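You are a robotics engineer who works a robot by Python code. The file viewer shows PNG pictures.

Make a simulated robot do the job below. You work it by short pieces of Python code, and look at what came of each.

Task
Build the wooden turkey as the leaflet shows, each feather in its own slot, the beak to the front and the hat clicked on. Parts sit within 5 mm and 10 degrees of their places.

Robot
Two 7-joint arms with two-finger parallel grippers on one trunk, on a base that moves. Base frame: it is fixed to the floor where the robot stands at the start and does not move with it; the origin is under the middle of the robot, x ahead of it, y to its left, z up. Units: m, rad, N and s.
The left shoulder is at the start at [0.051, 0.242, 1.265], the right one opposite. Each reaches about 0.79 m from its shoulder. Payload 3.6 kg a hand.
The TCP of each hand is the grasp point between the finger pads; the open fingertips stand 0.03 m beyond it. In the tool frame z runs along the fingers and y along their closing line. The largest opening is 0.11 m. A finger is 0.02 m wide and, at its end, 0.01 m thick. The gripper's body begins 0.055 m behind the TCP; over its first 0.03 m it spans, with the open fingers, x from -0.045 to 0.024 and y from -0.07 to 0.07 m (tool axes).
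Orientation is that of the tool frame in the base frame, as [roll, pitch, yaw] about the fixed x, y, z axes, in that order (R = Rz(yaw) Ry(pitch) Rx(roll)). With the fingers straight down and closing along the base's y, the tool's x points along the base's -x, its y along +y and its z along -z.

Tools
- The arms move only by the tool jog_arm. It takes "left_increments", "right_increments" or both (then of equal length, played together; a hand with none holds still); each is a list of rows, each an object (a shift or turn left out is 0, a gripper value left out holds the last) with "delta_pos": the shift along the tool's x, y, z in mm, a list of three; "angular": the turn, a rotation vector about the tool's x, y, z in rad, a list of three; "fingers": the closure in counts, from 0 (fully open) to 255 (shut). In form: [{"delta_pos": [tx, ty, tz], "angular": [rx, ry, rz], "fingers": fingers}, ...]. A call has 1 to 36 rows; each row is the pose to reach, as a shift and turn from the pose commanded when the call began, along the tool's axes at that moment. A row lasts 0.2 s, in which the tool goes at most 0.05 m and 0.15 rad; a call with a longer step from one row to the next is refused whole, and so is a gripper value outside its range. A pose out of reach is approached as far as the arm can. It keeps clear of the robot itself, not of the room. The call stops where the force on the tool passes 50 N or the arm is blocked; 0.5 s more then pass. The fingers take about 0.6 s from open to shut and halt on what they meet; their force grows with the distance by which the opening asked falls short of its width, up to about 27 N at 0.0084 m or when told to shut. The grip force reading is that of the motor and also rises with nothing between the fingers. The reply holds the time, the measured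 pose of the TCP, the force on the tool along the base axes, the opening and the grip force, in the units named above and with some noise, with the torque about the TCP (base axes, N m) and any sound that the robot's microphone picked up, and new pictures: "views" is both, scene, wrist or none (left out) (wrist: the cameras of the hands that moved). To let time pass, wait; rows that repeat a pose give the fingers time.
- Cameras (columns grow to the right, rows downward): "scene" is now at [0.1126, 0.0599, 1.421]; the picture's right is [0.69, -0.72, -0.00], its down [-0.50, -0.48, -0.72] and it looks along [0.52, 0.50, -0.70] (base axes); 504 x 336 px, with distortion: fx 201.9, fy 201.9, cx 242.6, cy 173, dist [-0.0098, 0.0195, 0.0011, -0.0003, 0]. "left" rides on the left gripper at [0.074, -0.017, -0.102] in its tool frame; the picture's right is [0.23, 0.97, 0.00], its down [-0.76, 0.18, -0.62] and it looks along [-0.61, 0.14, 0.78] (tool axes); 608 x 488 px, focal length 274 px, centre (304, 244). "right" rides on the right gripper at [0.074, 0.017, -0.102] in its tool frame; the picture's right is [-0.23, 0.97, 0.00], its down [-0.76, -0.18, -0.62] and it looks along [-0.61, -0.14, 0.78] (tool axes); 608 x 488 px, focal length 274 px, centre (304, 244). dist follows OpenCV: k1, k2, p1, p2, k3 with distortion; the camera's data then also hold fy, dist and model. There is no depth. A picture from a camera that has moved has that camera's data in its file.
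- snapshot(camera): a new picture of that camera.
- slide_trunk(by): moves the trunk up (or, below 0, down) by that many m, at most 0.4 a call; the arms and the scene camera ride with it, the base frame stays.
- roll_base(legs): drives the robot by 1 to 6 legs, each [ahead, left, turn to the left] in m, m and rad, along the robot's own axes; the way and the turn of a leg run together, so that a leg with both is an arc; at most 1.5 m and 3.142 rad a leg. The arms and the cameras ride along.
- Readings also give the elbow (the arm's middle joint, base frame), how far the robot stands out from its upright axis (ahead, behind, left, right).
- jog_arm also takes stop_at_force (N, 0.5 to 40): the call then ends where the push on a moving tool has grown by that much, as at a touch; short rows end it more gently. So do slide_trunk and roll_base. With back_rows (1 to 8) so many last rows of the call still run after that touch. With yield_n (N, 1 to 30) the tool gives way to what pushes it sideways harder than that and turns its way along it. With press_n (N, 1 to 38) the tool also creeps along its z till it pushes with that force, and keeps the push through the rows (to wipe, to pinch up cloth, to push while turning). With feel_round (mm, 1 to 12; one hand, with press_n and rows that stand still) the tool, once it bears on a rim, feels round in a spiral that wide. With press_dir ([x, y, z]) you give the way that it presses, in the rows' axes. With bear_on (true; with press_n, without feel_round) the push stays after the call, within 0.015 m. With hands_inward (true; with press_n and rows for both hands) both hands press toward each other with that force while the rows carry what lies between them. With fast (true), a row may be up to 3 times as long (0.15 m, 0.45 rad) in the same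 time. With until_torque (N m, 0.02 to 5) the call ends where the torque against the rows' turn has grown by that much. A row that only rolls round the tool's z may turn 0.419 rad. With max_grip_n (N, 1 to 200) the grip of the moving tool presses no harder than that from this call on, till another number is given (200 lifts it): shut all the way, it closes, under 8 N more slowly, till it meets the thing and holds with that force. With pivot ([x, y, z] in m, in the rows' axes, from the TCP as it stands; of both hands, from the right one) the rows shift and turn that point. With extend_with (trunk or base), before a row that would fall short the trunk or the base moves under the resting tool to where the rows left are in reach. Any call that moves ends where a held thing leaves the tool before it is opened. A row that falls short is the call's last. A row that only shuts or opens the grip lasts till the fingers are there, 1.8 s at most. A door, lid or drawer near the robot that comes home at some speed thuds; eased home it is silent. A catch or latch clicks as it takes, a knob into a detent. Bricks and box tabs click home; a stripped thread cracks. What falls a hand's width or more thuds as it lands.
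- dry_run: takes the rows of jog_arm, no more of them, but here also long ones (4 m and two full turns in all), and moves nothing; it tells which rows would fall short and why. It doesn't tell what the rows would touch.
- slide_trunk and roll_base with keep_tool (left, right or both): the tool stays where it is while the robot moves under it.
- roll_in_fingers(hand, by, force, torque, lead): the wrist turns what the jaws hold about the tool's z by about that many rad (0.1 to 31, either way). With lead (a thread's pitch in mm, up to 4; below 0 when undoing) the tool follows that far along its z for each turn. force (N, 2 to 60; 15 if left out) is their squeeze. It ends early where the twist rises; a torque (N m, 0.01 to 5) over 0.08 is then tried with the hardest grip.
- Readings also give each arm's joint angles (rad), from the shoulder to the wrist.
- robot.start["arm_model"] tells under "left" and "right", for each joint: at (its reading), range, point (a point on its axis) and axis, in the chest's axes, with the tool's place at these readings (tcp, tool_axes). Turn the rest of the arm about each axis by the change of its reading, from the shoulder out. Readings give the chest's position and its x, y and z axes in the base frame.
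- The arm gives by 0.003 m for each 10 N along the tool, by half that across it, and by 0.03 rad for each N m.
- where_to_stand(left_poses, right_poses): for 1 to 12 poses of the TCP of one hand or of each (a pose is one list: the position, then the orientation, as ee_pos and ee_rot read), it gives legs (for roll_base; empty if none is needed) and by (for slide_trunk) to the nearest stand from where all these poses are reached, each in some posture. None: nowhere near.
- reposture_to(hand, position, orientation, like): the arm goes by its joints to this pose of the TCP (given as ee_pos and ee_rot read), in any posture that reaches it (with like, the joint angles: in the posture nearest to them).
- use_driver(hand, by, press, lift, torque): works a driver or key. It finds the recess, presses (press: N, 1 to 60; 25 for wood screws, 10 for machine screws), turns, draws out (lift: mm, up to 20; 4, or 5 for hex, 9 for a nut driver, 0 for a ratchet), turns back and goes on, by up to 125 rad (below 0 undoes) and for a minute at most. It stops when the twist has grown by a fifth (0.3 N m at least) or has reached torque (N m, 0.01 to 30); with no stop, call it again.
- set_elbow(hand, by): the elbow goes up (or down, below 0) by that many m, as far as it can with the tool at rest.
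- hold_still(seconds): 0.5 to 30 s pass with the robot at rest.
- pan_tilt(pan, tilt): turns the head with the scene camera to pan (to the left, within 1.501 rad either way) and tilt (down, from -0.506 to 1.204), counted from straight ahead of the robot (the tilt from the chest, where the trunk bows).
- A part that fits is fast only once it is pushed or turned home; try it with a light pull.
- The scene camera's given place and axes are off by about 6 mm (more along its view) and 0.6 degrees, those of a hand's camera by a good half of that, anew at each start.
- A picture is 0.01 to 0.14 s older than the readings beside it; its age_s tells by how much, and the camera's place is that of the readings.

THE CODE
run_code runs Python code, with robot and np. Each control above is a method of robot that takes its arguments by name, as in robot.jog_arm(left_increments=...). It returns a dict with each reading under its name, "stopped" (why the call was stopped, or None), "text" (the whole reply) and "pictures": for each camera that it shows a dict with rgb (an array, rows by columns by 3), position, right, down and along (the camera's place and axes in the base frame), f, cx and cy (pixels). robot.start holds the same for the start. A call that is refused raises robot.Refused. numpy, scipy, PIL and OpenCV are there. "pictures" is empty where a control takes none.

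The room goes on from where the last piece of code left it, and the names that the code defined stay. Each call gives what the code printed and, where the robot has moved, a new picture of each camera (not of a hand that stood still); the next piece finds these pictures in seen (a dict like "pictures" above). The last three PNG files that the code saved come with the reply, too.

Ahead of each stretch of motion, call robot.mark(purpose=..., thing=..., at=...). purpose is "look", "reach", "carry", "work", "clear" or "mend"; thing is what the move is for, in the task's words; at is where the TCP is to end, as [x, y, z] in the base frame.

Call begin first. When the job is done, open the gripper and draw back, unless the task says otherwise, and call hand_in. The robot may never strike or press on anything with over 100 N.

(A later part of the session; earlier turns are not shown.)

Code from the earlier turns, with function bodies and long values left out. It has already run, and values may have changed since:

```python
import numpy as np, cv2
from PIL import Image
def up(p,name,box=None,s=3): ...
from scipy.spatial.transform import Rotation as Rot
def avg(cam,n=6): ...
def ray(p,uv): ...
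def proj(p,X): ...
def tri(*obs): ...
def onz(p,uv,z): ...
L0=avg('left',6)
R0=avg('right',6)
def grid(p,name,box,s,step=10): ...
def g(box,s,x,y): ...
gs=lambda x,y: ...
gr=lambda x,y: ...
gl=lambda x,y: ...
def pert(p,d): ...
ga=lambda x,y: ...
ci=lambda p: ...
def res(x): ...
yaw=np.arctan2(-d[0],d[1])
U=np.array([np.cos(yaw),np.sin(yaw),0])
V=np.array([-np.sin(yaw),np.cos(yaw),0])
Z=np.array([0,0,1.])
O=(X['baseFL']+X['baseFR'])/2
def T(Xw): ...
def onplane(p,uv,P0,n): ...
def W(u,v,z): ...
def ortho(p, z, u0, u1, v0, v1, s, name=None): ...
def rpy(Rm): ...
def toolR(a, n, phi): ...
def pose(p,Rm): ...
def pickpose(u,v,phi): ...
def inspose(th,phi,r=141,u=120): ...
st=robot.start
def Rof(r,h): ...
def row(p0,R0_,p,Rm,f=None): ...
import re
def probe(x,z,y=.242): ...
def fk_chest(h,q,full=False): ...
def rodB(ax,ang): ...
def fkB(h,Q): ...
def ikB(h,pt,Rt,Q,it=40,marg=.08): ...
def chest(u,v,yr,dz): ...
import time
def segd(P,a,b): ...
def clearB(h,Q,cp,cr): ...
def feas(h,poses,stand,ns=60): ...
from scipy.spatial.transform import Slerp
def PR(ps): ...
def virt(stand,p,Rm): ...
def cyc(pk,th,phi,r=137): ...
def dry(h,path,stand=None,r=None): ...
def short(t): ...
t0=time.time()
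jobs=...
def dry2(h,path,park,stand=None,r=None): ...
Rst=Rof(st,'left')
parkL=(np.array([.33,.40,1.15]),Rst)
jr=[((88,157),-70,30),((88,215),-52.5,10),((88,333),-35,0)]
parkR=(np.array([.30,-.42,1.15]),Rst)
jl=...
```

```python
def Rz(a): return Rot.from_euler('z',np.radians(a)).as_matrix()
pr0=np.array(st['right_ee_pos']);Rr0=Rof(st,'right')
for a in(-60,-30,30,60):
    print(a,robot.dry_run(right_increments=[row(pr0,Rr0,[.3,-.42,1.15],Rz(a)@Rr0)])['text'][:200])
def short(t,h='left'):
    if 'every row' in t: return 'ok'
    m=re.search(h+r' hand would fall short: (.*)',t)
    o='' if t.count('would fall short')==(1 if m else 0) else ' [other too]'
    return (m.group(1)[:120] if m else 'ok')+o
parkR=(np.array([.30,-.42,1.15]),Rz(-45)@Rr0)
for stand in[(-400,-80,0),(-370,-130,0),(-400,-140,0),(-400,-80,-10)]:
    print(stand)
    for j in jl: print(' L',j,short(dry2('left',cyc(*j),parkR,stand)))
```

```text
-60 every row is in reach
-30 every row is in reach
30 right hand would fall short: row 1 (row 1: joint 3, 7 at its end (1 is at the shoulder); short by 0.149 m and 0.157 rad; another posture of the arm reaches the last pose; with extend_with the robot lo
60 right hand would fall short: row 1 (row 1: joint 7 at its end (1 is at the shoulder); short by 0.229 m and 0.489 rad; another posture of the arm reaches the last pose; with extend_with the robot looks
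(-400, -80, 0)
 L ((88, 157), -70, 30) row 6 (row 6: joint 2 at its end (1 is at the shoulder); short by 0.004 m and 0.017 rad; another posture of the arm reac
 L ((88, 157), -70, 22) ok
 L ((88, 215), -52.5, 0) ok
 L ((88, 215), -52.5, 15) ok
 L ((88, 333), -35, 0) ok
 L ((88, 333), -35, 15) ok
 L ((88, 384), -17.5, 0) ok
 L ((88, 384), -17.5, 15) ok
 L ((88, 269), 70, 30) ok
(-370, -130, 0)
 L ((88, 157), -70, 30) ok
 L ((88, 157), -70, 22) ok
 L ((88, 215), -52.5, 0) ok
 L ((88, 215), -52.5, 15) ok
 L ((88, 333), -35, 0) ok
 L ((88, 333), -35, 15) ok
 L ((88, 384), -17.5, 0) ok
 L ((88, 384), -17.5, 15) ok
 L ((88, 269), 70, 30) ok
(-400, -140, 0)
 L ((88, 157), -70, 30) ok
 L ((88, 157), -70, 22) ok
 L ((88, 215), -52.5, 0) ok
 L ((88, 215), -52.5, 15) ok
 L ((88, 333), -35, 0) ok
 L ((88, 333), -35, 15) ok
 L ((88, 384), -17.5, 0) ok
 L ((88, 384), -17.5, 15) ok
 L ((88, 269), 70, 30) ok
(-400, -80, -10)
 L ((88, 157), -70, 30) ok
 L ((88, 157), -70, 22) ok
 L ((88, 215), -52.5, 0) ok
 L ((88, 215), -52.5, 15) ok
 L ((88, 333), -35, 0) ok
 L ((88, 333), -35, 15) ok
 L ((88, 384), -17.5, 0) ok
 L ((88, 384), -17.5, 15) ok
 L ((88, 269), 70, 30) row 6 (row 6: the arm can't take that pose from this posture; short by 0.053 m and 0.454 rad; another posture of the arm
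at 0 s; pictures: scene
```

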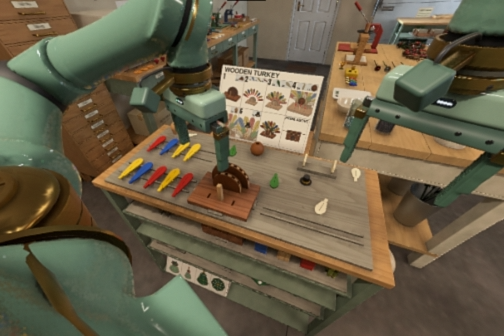

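```python
def leg_to(u,v,yr,cur):
    x,y,hd=cur;b=W(u,v,0);d=Rot.from_euler('z',-hd).as_matrix()[:2,:2]@(b[:2]-[x,y]);th=yaw+np.radians(yr)-hd
    if abs(th)<1e-4: return [float(d[0]),float(d[1]),0.]
    M=np.array([[np.sin(th),-(1-np.cos(th))],[1-np.cos(th),np.sin(th)]])/th
    a=np.linalg.solve(M,d);return [float(a[0]),float(a[1]),float(th)]
lg=leg_to(-385,-130,0,(0,0,0));print(lg)
robot.mark(purpose='reach',thing='stand square to the bench, by the feathers',at=[float(t) for t in W(-90,211,288)])
last=robot.roll_base(legs=[lg]);print(last['text'])
robot.mark(purpose='look',thing='wooden turkey and leaflet',at=list(last['left_ee_pos']))
last=robot.pan_tilt(pan=0.2,tilt=0.72);print(last['text'])
S1=avg('scene',6);L1=avg('left',6);R1=avg('right',6)
ps_=[robot.snapshot(camera='left')['pictures']['left'] for i in range(8)]
print(np.std([p['position'] for p in ps_],0)*1000,np.std([p['along'] for p in ps_],0)*1000)
up(S1,'a.png',None,3);up(L1,'b.png',None,2);up(R1,'c.png',None,2)
```

```text
[0.04911363219592918, 0.10144517975816761, 0.40236477716022234]
time: 1.9
left_ee_pos: [0.1633, 0.5393, 1.1889]
left_ee_rot: [-3.141, 0.001, -2.732]
left_contact_force: [-0.2, 0.4, 0.6]
left_torque: [-0.01, 0.03, 0.0]
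left_opening: 0.11
left_grip_force: 0.1
left_joint angles: [1.552, 1.429, -0.997, 2.344, 2.861, -2.466, 1.929]
left_elbow: [-0.0791, 0.6567, 1.2723]
right_ee_pos: [0.3789, 0.3222, 1.2377]
right_ee_rot: [-3.141, -0.002, -2.737]
right_contact_force: [0.3, 0.7, 1.7]
right_torque: [-0.02, 0.01, 0.01]
right_opening: 0.1102
right_grip_force: 0.0
right_joint angles: [2.199, 0.019, -1.714, 1.421, -1.607, 1.862, -2.381]
right_elbow: [0.4073, 0.0329, 1.4213]
trunk travel left (down, up): [-0.38, 0.383]
robot x, y, heading: [0.0271, 0.1071, 0.41]
stands out: [0.467, 0.321, 0.617, 0.297]
chest position: [0.0561, 0.122, 1.2659]
chest axes: [[0.9149, 0.3945, -0.0861], [-0.396, 0.9182, -0.0008], [0.0787, 0.0349, 0.9963]]
head pan, tilt: [0.764, 0.771]
time: 3.3
left_ee_pos: [0.1635, 0.5382, 1.187]
left_ee_rot: [3.141, 0.001, -2.732]
left_contact_force: [0.3, 0.2, 0.1]
left_torque: [0.03, -0.02, 0.01]
left_opening: 0.11
left_grip_force: 0.1
left_joint angles: [1.552, 1.429, -0.997, 2.344, 2.861, -2.466, 1.929]
left_elbow: [-0.0767, 0.6566, 1.2726]
right_ee_pos: [0.3791, 0.3215, 1.2372]
right_ee_rot: [-3.141, -0.002, -2.737]
right_contact_force: [0.3, 0.1, -0.1]
right_torque: [-0.03, 0.0, 0.0]
right_opening: 0.1102
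right_grip_force: 0.0
right_joint angles: [2.199, 0.019, -1.714, 1.421, -1.607, 1.862, -2.381]
right_elbow: [0.4083, 0.0326, 1.4239]
trunk travel left (down, up): [-0.38, 0.383]
robot x, y, heading: [0.0271, 0.1068, 0.41]
stands out: [0.467, 0.321, 0.616, 0.297]
chest position: [0.0545, 0.1199, 1.2668]
chest axes: [[0.9151, 0.394, -0.086], [-0.3955, 0.9185, -0.0002], [0.0789, 0.0342, 0.9963]]
head pan, tilt: [0.201, 0.719]
[0. 0. 0.] [0. 0. 0.]
at 3 s; pictures: scene, right, left, a.png, b.png, c.png
```

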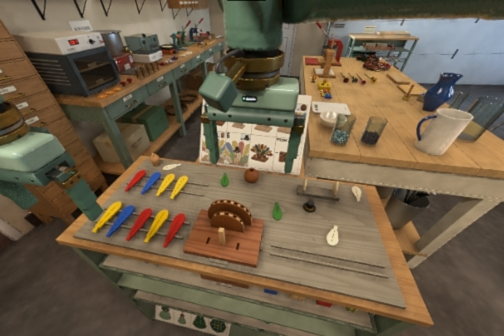

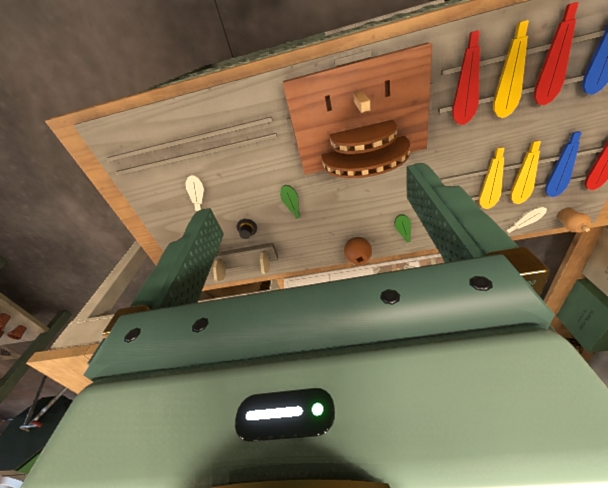

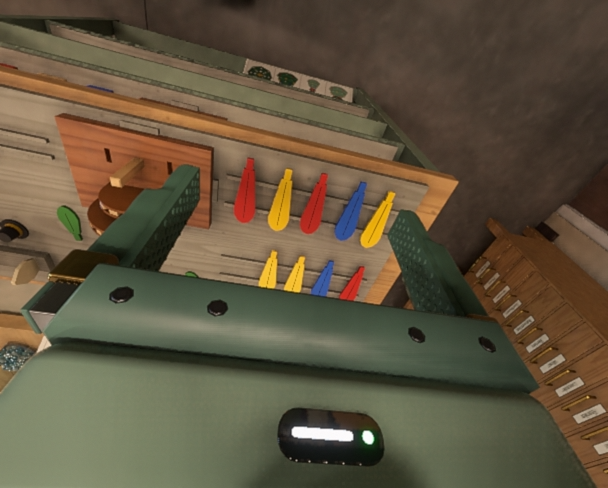

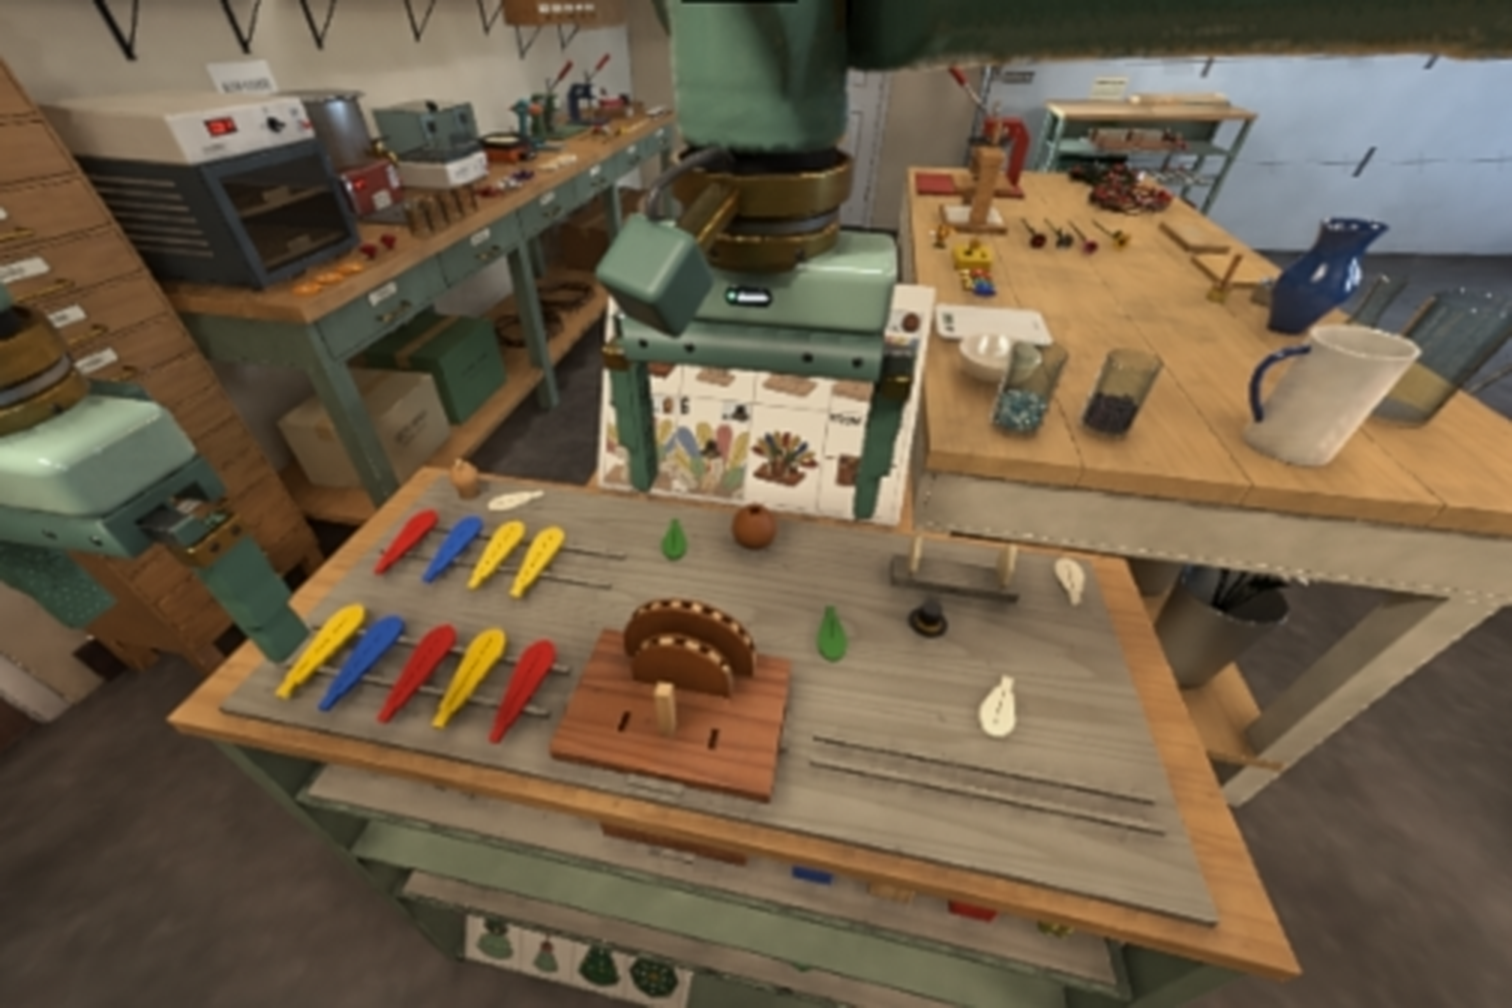

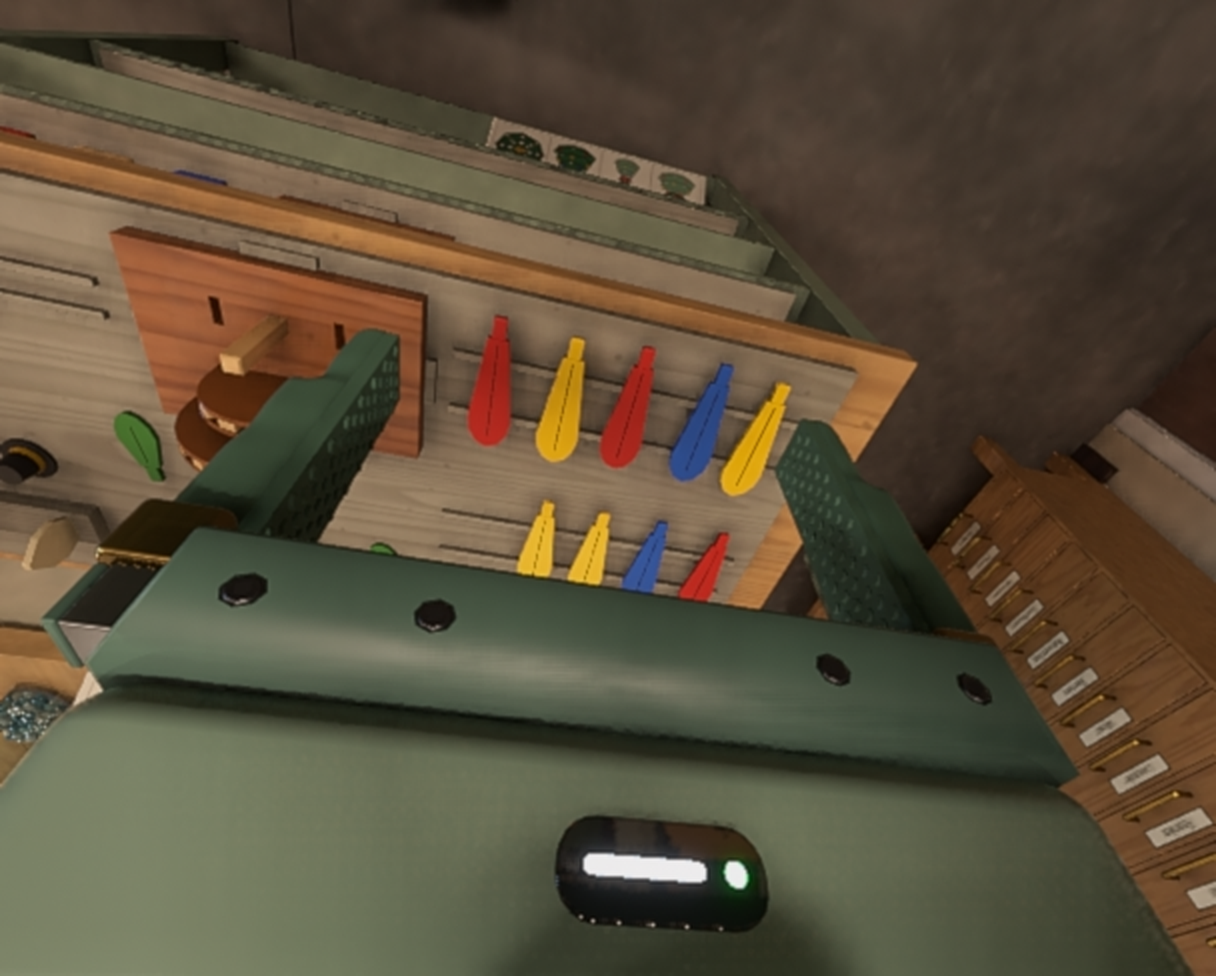

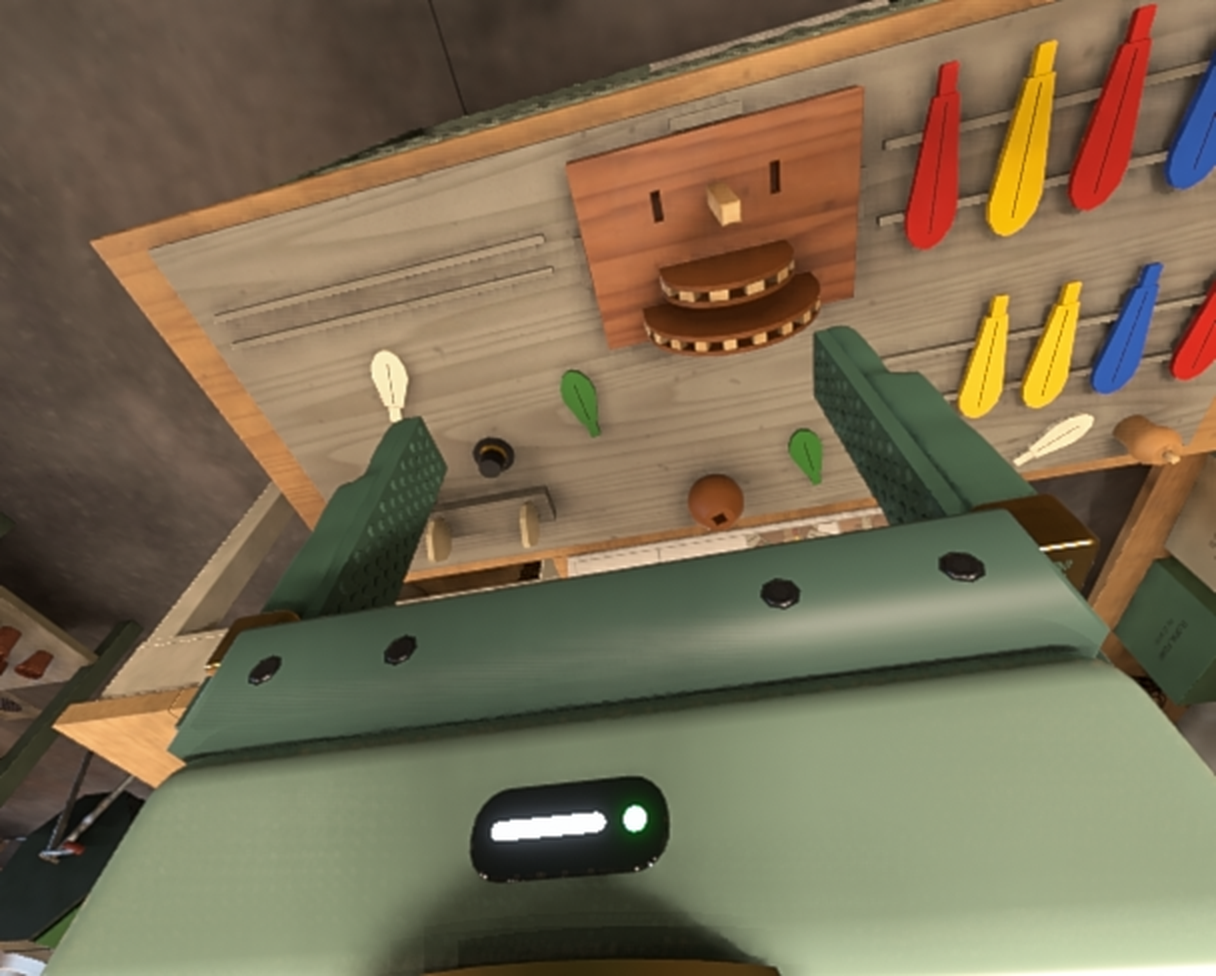

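```python
def camR(p): 
    M=np.stack([p['right'],p['down'],p['along']],1);u,s_,vt=np.linalg.svd(M);return u@vt
for h,pp,rs in(('left',(L0,L1,L1),None),('right',(R0,R1,R1),None)):
    for p,r in zip(pp,(st,last)):
        Rt=Rof(r,h);print(h,Rt.T@(p['position']-r[h+'_ee_pos']),(Rt.T@camR(p)).T.ravel())
print(seen['left']['position'],L1['position'],seen['left']['along'],L1['along'])
grid(R1,'a.png',(275,35,440,190),8,10)
grid(R1,'b.png',(440,0,608,240),5,10)
grid(L1,'c.png',(50,105,410,300),4,10)
```

```text
left [ 0.0733 -0.0161 -0.103 ] [ 0.2274  0.9738  0.0009 -0.7616  0.1784 -0.623  -0.6069  0.141   0.7822]
left [ 0.0736 -0.0169 -0.1039] [ 0.2244  0.9745 -0.0015 -0.7635  0.1748 -0.6218 -0.6056  0.1407  0.7832]
right [ 0.0746  0.0189 -0.1017] [-0.2273  0.9738  0.001  -0.7616 -0.1772 -0.6234 -0.6069 -0.1425  0.7819]
right [ 0.0725  0.0181 -0.101 ] [-0.2264  0.974   0.0004 -0.762  -0.1769 -0.6229 -0.6067 -0.1413  0.7823]
[0.1026 0.4933 1.2908] [0.1026 0.4933 1.2908] [ 0.5001  0.371  -0.7825] [ 0.5001  0.371  -0.7825]
at 3 s; pictures: a.png, b.png, c.png
```

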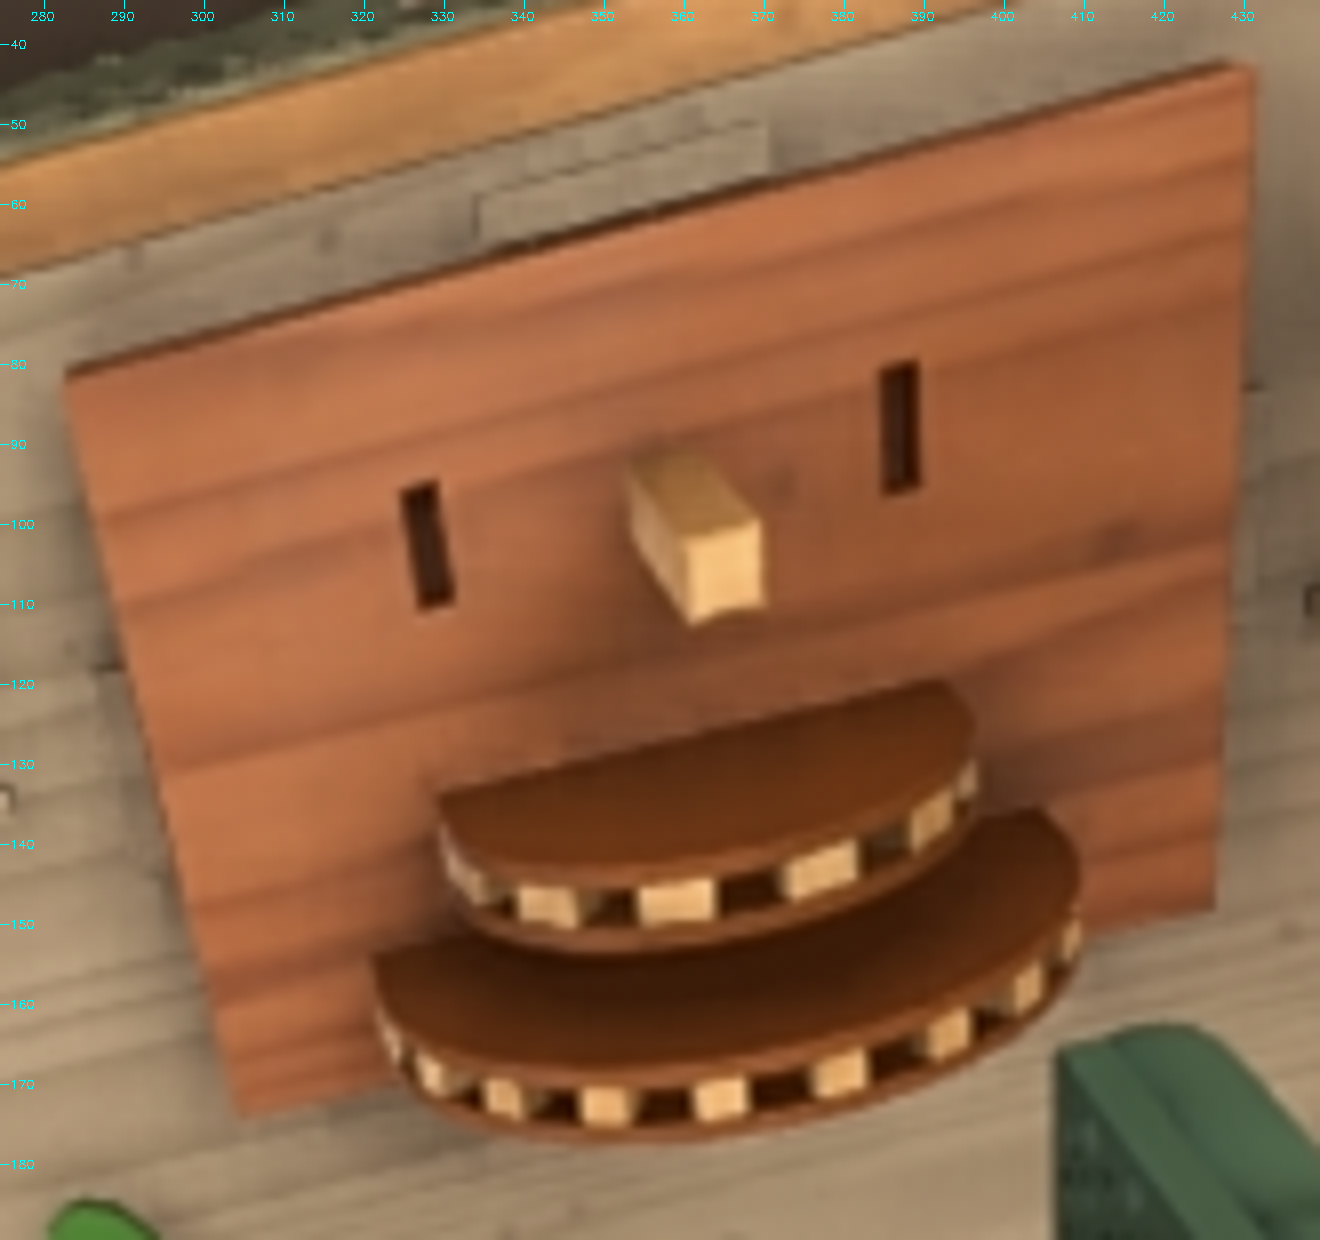

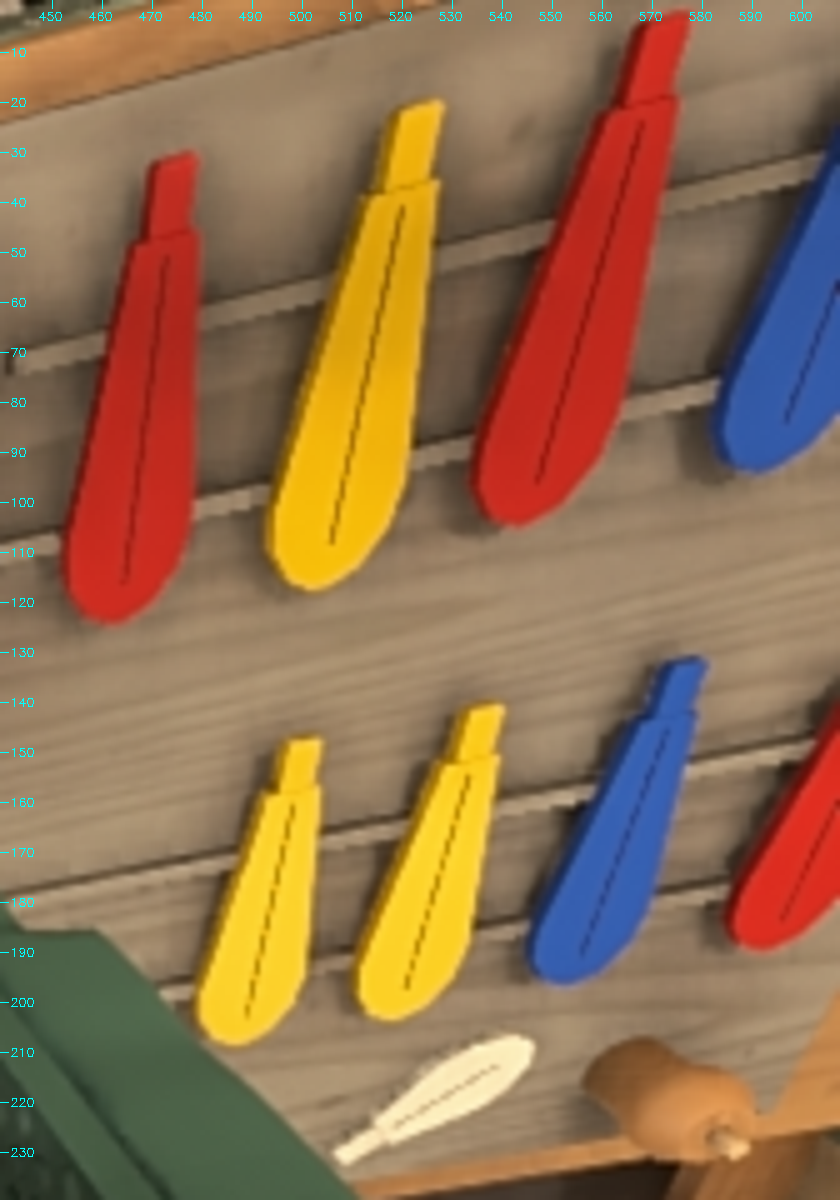

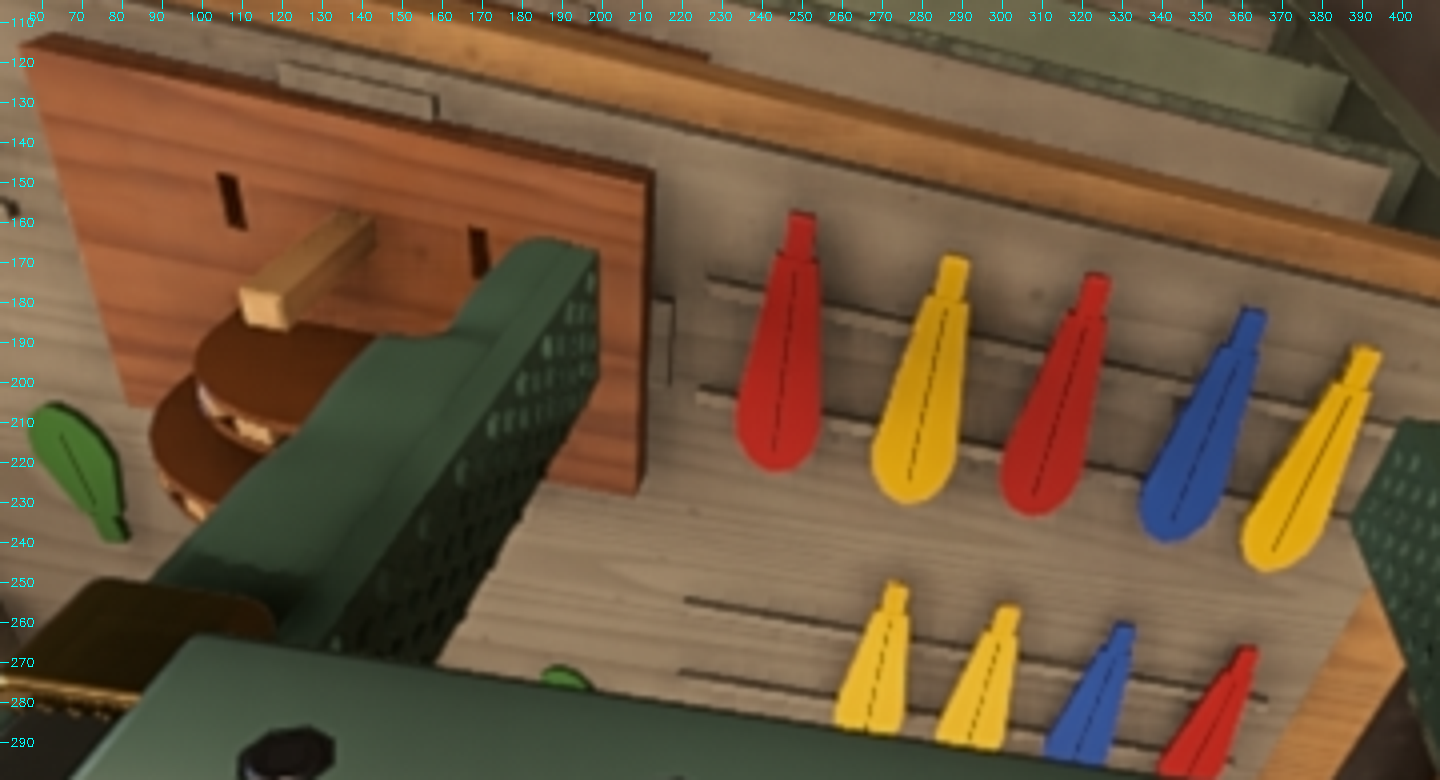

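```python
from scipy.ndimage import map_coordinates, gaussian_filter
def mount(h):
    sg=1 if h=='left' else -1
    az=np.radians(13.14);c,s_=np.cos(az),np.sin(az);el=np.arccos(.7821)
    right=np.array([sg*s_,c,0]);rad=np.array([c,-sg*s_,0]);al=-rad*np.sin(el)+Z*np.cos(el)
    return rad*.076-Z*.102,np.stack([right,np.cross(al,right),al],1)
def toolpose(p,h):
    mp,mr=mount(h);Rt=camR(p)@mr.T;return p['position']-Rt@mp,Rt
PAR={};SIG={}
def par(n,v,s): PAR[n]=float(v);SIG[n]=(float(v),s)
for h in'lr':
    for k in'xyz': par(h+'t'+k,0,3);par(h+'r'+k,0,5)   # mm, mrad
    par(h+'f',274,.5)
par('ox',O[0]*1000,20);par('oy',O[1]*1000,20);par('oz',O[2]*1000,20);par('yaw',yaw*1000,50)
for n,v in dict(A=140,B=200,bt=16,su=40,sv=42.5,sl=20,sw=6.5,pu=40,pw=12,ph=65,
    ub=119.6,Rb=66,cb=18,db=17.5,wb=11,tb=6.5,Tb=13,uf=91.4,Rf=48,cf=17.5,df=27.5,
    fz=-3.5,ft=6,qt=5,qw=10,ql=17,sw0=17,v0=5,v1=87,s1=62,w1=32).items(): par(n,v,5)
FE={'R1':(16,156),'Y1':(19,215),'R2':(14,269),'B1':(14,332),'Y2':(19,384),'Y3':(184,220),'Y4':(185,274),'B2':(182,331),'R3':(183,395)}
for n,(u,v) in FE.items(): par(n+'u',u,10);par(n+'v',v,10);par(n+'a',0,60)
def frame(P):
    y=P['yaw']/1000;return np.array([P['ox'],P['oy'],P['oz']]),np.array([[np.cos(y),-np.sin(y),0],[np.sin(y),np.cos(y),0],[0,0,1]])
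eu,ev,ez=np.eye(3)
def feather_edges(P,S,a,n,tag,pre=''):
    # S: shoulder centre in the mid plane, a axis, n top normal
    w=np.cross(n,a);E=[];ft,qt,qw,ql=P['ft']/2,P['qt']/2,P['qw']/2,P[pre+'ql']
    E.append((S+a*(P[pre+'v0']+2)+n*ft,S+a*(P[pre+'v1']-2)+n*ft,'ridge',n,None,tag))
    for sg in(1,-1):
        for t in(1,-1):
            E.append((S+a*3+sg*w*(P[pre+'sw0']/2+3*(P[pre+'w1']-P[pre+'sw0'])/2/P[pre+'s1'])+t*n*ft,S+a*P[pre+'s1']+sg*w*P[pre+'w1']/2+t*n*ft,'sil',t*n,sg*w-a*.12,tag))
            E.append((S-a*2.5+sg*w*qw+t*n*qt,S-a*(ql-1.5)+sg*w*qw+t*n*qt,'sil',t*n,sg*w,tag))
    for t in(1,-1): E.append((S-a*ql+w*(qw-1.5)+t*n*qt,S-a*ql-w*(qw-1.5)+t*n*qt,'sil',t*n,-a,tag))
    E.append((S+a*(P[pre+'v0']+0)+n*ft,S+a*(P[pre+'v0']+.01)+n*ft,'none',n,None,tag))
    return E
def edges(P):
    E=[];A,B=P['A'],P['B']/2;v3=lambda *x:np.array(x,float)
    cs=[v3(0,-B,0),v3(0,B,0),v3(A,B,0),v3(A,-B,0)];ns=[-eu,ev,eu,-ev]
    for i in range(4):
        a,b=cs[i],cs[(i+1)%4];d=(b-a)/np.linalg.norm(b-a)*3
        E.append((a+d,b-d,'sil',ez,ns[i],'base'))
    for sg in(1,-1):
        c=v3(P['su'],sg*P['sv'],0);l,w=P['sl']/2,P['sw']/2
        for t in(1,-1):
            E.append((c+v3(-l+2,t*w,0),c+v3(l-2,t*w,0),'edge',ez,None,'wslot'))
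            E.append((c+v3(t*l,-w+2,0),c+v3(t*l,w-2,0),'edge',ez,None,'wslot'))
    w=P['pw']/2;c=v3(P['pu'],0,P['ph'])
    for d,e in((eu,ev),(-eu,ev),(ev,eu),(-ev,eu)):
        E.append((c+d*w-e*(w-1.5),c+d*w+e*(w-1.5),'sil',ez,d,'post'))
    for s1 in(1,-1):
        for s2 in(1,-1): E.append((v3(P['pu']+s1*w,s2*w,15),v3(P['pu']+s1*w,s2*w,P['ph']-3),'sil',s1*eu,s2*ev,'post'))
    for k,n in(('b',4),('f',2)):
        R_=P['R'+k];C=v3(P['u'+k],0,P['c'+k]);t=P['tb']/2;w=P['wb']/2;hh=np.sqrt(R_**2-w**2)
        def corner(i,sg):
            th=np.radians(P['d'+k]*i);a=v3(0,np.sin(th),np.cos(th));tn=v3(0,np.cos(th),-np.sin(th));return C+a*hh+sg*tn*w,a,tn
        for i in range(-n,n+1):
            for sg in(1,-1):
                p_,a,tn=corner(i,sg)
                E.append((p_-eu*(t-1.3),p_+eu*(t-1.3),'mouth',a,-sg*tn,k+'slot'))
            if i<n:
                p1,a1,_=corner(i,1);p2,a2,_=corner(i+1,-1);d=(p2-p1)/np.linalg.norm(p2-p1)*1.5
                for sg in(1,-1): E.append((p1+d+sg*eu*t,p2-d+sg*eu*t,'edge',(a1+a2)/2,None,k+'wedge'))
    for n in FE:
        an=P[n+'a']/1000;E+=feather_edges(P,v3(P[n+'u'],P[n+'v'],P['fz']-P['ft']/2),v3(np.cos(an),np.sin(an),0),ez,n)
    return E
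def camT(P,vw):
    # camera pose in the table frame (mm)
    h=vw['h'];k=h[0];mp,mr=mount(h);pt,Rt=vw['tool'];o,F=frame(P)
    d=vw.get('d',np.zeros(6))
    pc=pt*1000+Rt@(mp*1000+[P[k+'tx'],P[k+'ty'],P[k+'tz']]);Rc=Rt@cv2.Rodrigues(np.array([P[k+'rx'],P[k+'ry'],P[k+'rz']])/1000)[0]@mr
    return F.T@(pc-o),F.T@Rc,P[k+'f']
def toolT(P,vw):
    pt,Rt=vw['tool'];o,F=frame(P);return F.T@(pt*1000-o),F.T@Rt
CX,CY=303.5,243.5
def prj(cam,X):
    c=(np.asarray(X)-cam[0])@cam[1];return np.stack([CX+cam[2]*c[...,0]/c[...,2],CY+cam[2]*c[...,1]/c[...,2]],-1)
def hitbox(o,X,lo,hi):
    d=X-o;d=np.where(np.abs(d)<1e-9,1e-9,d);t1=(np.array(lo)-o)/d;t2=(np.array(hi)-o)/d
    a=np.minimum(t1,t2).max(-1);b=np.maximum(t1,t2).min(-1);return (a<b)&(a<1)&(b>0)
def hidden(P,vw,X,tag):
    cam=camT(P,vw);o=cam[0];hid=np.zeros(len(X),bool)
    tp,tr=toolT(P,vw);ot=(o-tp)@tr;Xt=(X-tp)@tr;g_=vw['open']*500
    hid|=hitbox(ot,Xt,[-45,-75,-100],[24,75,-53])
    for sg in(1,-1):
        for (z0,z1,th,xw) in((0,33,12,12.5),(-60,5,17,13.5)):
            y=sorted([sg*(g_-1.5),sg*(g_+th)]);hid|=hitbox(ot,Xt,[-xw,y[0],z0],[xw,y[1],z1])
    if tag!='post': w=P['pw']/2+2;hid|=hitbox(o,X,[P['pu']-w,-w,0],[P['pu']+w,w,P['ph']+2])
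    for k in'bf':
        if tag[0]==k and tag!='base': continue
        for u in(P['u'+k]-P['Tb']/2-1,P['u'+k]+P['Tb']/2+1):
            t=(u-o[0])/(X[:,0]-o[0]+1e-9);Y=o+(X-o)*t[:,None]
            hid|=(t>0)&(t<1)&(Y[:,2]>-1)&(np.hypot(Y[:,1],np.maximum(Y[:,2]-P['c'+k],0))<P['R'+k]+2.5)
    for f in vw.get('occ',[]):
        if f[0]==tag: continue
        S,Fm,lo,hi=f[1:];hid|=hitbox((o-S)@Fm,(X-S)@Fm,lo,hi)
    return hid
def mkview(p,h,opening,tags=None,**kw):
    im=p['rgb'].astype(float)
    return dict(p=p,h=h,tool=toolpose(p,h),open=opening,im=im,tags=tags,**kw)
def measure(P,vw,E,rad=2.5,step=3.):
    cam=camT(P,vw);M=[];ts=np.arange(-rad-1.5,rad+1.51,.25)
    for j,(a,b,ty,n1,n2,tag) in enumerate(E):
        if ty=='none' or (vw['tags'] is not None and tag not in vw['tags']) or tag in vw.get('skip',()): continue
        vd=cam[0]-(a+b)/2;vd/=np.linalg.norm(vd);c1=vd@n1
        if ty=='sil':
            if c1*(vd@n2)>=0: continue
        elif c1<.3: continue
        if ty=='mouth' and vd@n2>.12: continue
        if ((a-cam[0])@cam[1])[2]<15 or ((b-cam[0])@cam[1])[2]<15: continue
        pa,pb=prj(cam,[a,b]);L=np.linalg.norm(pb-pa)
        if L<.3: continue
        k=int(min(14,max(2,L/step)));lam=(np.arange(k)+.5)/k;X=a+(b-a)*lam[:,None];q=prj(cam,X)
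        ok=~hidden(P,vw,X,tag)&(q[:,0]>3)&(q[:,0]<604)&(q[:,1]>3)&(q[:,1]<484)
        tg=(pb-pa)/L;nr=np.array([-tg[1],tg[0]])
        for l_,q_ in zip(lam[ok],q[ok]):
            offs=np.array([-1,0,1])*min(1.,L/k/2)
            pp=q_+ts[:,None,None]*nr+offs[None,:,None]*tg
            pr=np.stack([map_coordinates(vw['im'][...,c],[pp[...,1],pp[...,0]],order=1,mode='nearest').mean(1) for c in range(3)],1)
            if ty=='ridge':
                s_=pr.sum(1);sc=np.zeros(len(ts));sc[6:-6]=(s_[:-12]+s_[12:])/2-s_[6:-6];sc/=2
            else:
                sc=np.zeros(len(ts));sc[6:-6]=np.linalg.norm(pr[9:-3]-pr[3:-9],axis=1)
            i=int(np.argmax(sc))
            if sc[i]<(8 if ty=='ridge' else 22) or i<=6 or i>=len(ts)-7: continue
            lo=i;hi=i
            while lo>6 and sc[lo-1]>.6*sc[i]: lo-=1
            while hi<len(ts)-7 and sc[hi+1]>.6*sc[i]: hi+=1
            w_=sc[lo:hi+1]-.6*sc[i];t=(ts[lo:hi+1]*w_).sum()/w_.sum()
            M.append((j,l_,*(q_+t*nr),*nr))
    return np.array(M).reshape(-1,6)
def solve(views,free,rads=(4,2.5,1.5),efun=None,verbose=True):
    efun=efun or edges
    for rad in rads:
        E=efun(PAR);Ms=[measure(PAR,vw,E,rad) for vw in views]
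        def rs(x,split=False):
            P=dict(PAR);P.update(zip(free,x));E=efun(P);A=np.array([e[0] for e in E]);B=np.array([e[1] for e in E]);r=[]
            for vw,M in zip(views,Ms):
                j=M[:,0].astype(int);X=A[j]+(B[j]-A[j])*M[:,1:2];r.append(((prj(camT(P,vw),X)-M[:,2:4])*M[:,4:6]).sum(1))
            if split: return r
            return np.concatenate([np.concatenate(r)/.35,[(P[n]-SIG[n][0])/SIG[n][1] for n in free]])
        x=np.array([PAR[n] for n in free])
        for it in range(5):
            r0=rs(x);J=np.stack([(rs(x+np.eye(len(x))[i]*.02)-r0)/.02 for i in range(len(x))],1) if it in(0,2) else J
            w=1/(1+(r0/(1.5 if rad<3 else 3))**2);w[-len(free):]=1
            H=J.T@(J*w[:,None]);x=x-np.linalg.solve(H,J.T@(w*r0))
        PAR.update(zip(free,map(float,x)))
    for vw,M in zip(views,Ms): vw['M']=M
    if verbose: print('n, med|r|:',[(len(r),round(float(np.median(np.abs(r))),2)) for r in rs(x,True) if len(r)])
    return dict(zip(free,np.sqrt(np.diag(np.linalg.inv(H)))))
def show(vw,name,box=(0,0,608,300),s=2.5,efun=None,pts=True):
    im=np.ascontiguousarray(np.array(Image.fromarray(vw['p']['rgb']).crop(box).resize((int((box[2]-box[0])*s),int((box[3]-box[1])*s)),Image.BICUBIC)))
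    cam=camT(PAR,vw);E=(efun or edges)(PAR);f=lambda q:tuple(int(round(t*16)) for t in((q[0]-box[0]+.5)*s-.5,(q[1]-box[1]+.5)*s-.5))
    for a,b,ty,n1,n2,tag in E:
        if vw['tags'] is not None and tag not in vw['tags'] or tag in vw.get('skip',()): continue
        vd=cam[0]-(a+b)/2
        if (ty=='sil' and (vd@n1)*(vd@n2)>=0) or (ty!='sil' and vd@n1<0) or ((a-cam[0])@cam[1])[2]<15 or ((b-cam[0])@cam[1])[2]<15: continue
        pa,pb=prj(cam,[a,b]);cv2.line(im,f(pa),f(pb),(0,255,255),1,cv2.LINE_AA,4)
    if pts and 'M' in vw:
        for m in vw['M']: cv2.circle(im,f(m[2:4]),16,(255,0,255),-1,cv2.LINE_AA,4)
    Image.fromarray(im).save(name)
VW=[mkview(L0,'left',.11),mkview(R0,'right',.11),mkview(L1,'left',.11),mkview(R1,'right',.11)]
HE=[h+a+k for h in'lr' for a in'tr' for k in'xyz'];FP=[n+k for n in FE for k in'uva']
t0=time.time()
sd=solve(VW,HE+['ox','oy','oz','yaw','fz']+FP,rads=(5,4,3))
free=[n for n in PAR if n not in('bt','Tb','v0','v1','s1','lf','rf')]
sd=solve(VW,free,rads=(2.5,2,1.5))
print(time.time()-t0);print({n:(round(PAR[n],2),round(float(sd[n]),2)) for n in free})
show(VW[3],'a.png',(270,0,608,240),4.5);show(VW[0],'b.png',(240,70,608,270),4)
```

```text
n, med|r|: [(444, 0.47), (34, 0.8), (267, 0.23), (404, 0.38)]
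n, med|r|: [(453, 0.11), (38, 0.24), (323, 0.14), (408, 0.09)]
6.633522987365723
{'ltx': (-0.12, 1.77), 'lrx': (-2.52, 0.54), 'lty': (2.92, 1.44), 'lry': (0.64, 1.06), 'ltz': (1.29, 2.12), 'lrz': (0.04, 2.64), 'rtx': (0.17, 2.1), 'rrx': (-1.25, 1.08), 'rty': (-0.72, 1.58), 'rry': (1.02, 1.55), 'rtz': (-1.37, 2.12), 'rrz': (0.56, 2.67), 'ox': (330.57, 3.1), 'oy': (381.46, 2.01), 'oz': (903.2, 2.59), 'yaw': (399.27, 2.83), 'A': (139.76, 2.11), 'B': (199.4, 0.78), 'su': (40.63, 2.08), 'sv': (41.89, 0.17), 'sl': (20.29, 0.26), 'sw': (6.62, 0.15), 'pu': (40.91, 2.09), 'pw': (12.05, 0.21), 'ph': (64.51, 0.58), 'ub': (118.09, 2.09), 'Rb': (63.9, 0.54), 'cb': (21.03, 0.63), 'db': (18.57, 0.17), 'wb': (12.21, 0.18), 'tb': (6.81, 0.13), 'uf': (90.16, 2.08), 'Rf': (46.47, 0.76), 'cf': (20.74, 1.02), 'df': (31.0, 0.61), 'fz': (-7.64, 0.26), 'ft': (0.77, 0.12), 'qt': (-0.02, 0.42), 'qw': (10.55, 0.26), 'ql': (16.0, 3.06), 'sw0': (15.64, 0.8), 'w1': (31.6, 0.8), 'R1u': (16.62, 2.83), 'R1v': (155.89, 0.57), 'R1a': (3.6, 2.28), 'Y1u': (19.57, 2.83), 'Y1v': (214.6, 0.78), 'Y1a': (-0.95, 2.28), 'R2u': (14.31, 2.84), 'R2v': (269.23, 0.97), 'R2a': (-0.06, 2.3), 'B1u': (13.39, 2.84), 'B1v': (332.82, 1.21), 'B1a': (1.4, 2.78), 'Y2u': (18.37, 2.85), 'Y2v': (383.66, 1.4), 'Y2a': (-3.67, 4.09), 'Y3u': (184.43, 2.84), 'Y3v': (220.28, 0.83), 'Y3a': (-0.92, 3.68), 'Y4u': (185.37, 2.85), 'Y4v': (274.6, 1.03), 'Y4a': (-0.94, 3.15), 'B2u': (183.93, 2.85), 'B2v': (332.57, 1.24), 'B2a': (-1.09, 3.23), 'R3u': (186.12, 2.9), 'R3v': (396.77, 1.48), 'R3a': (-2.07, 3.96)}
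at 3 s; pictures: a.png, b.png
```

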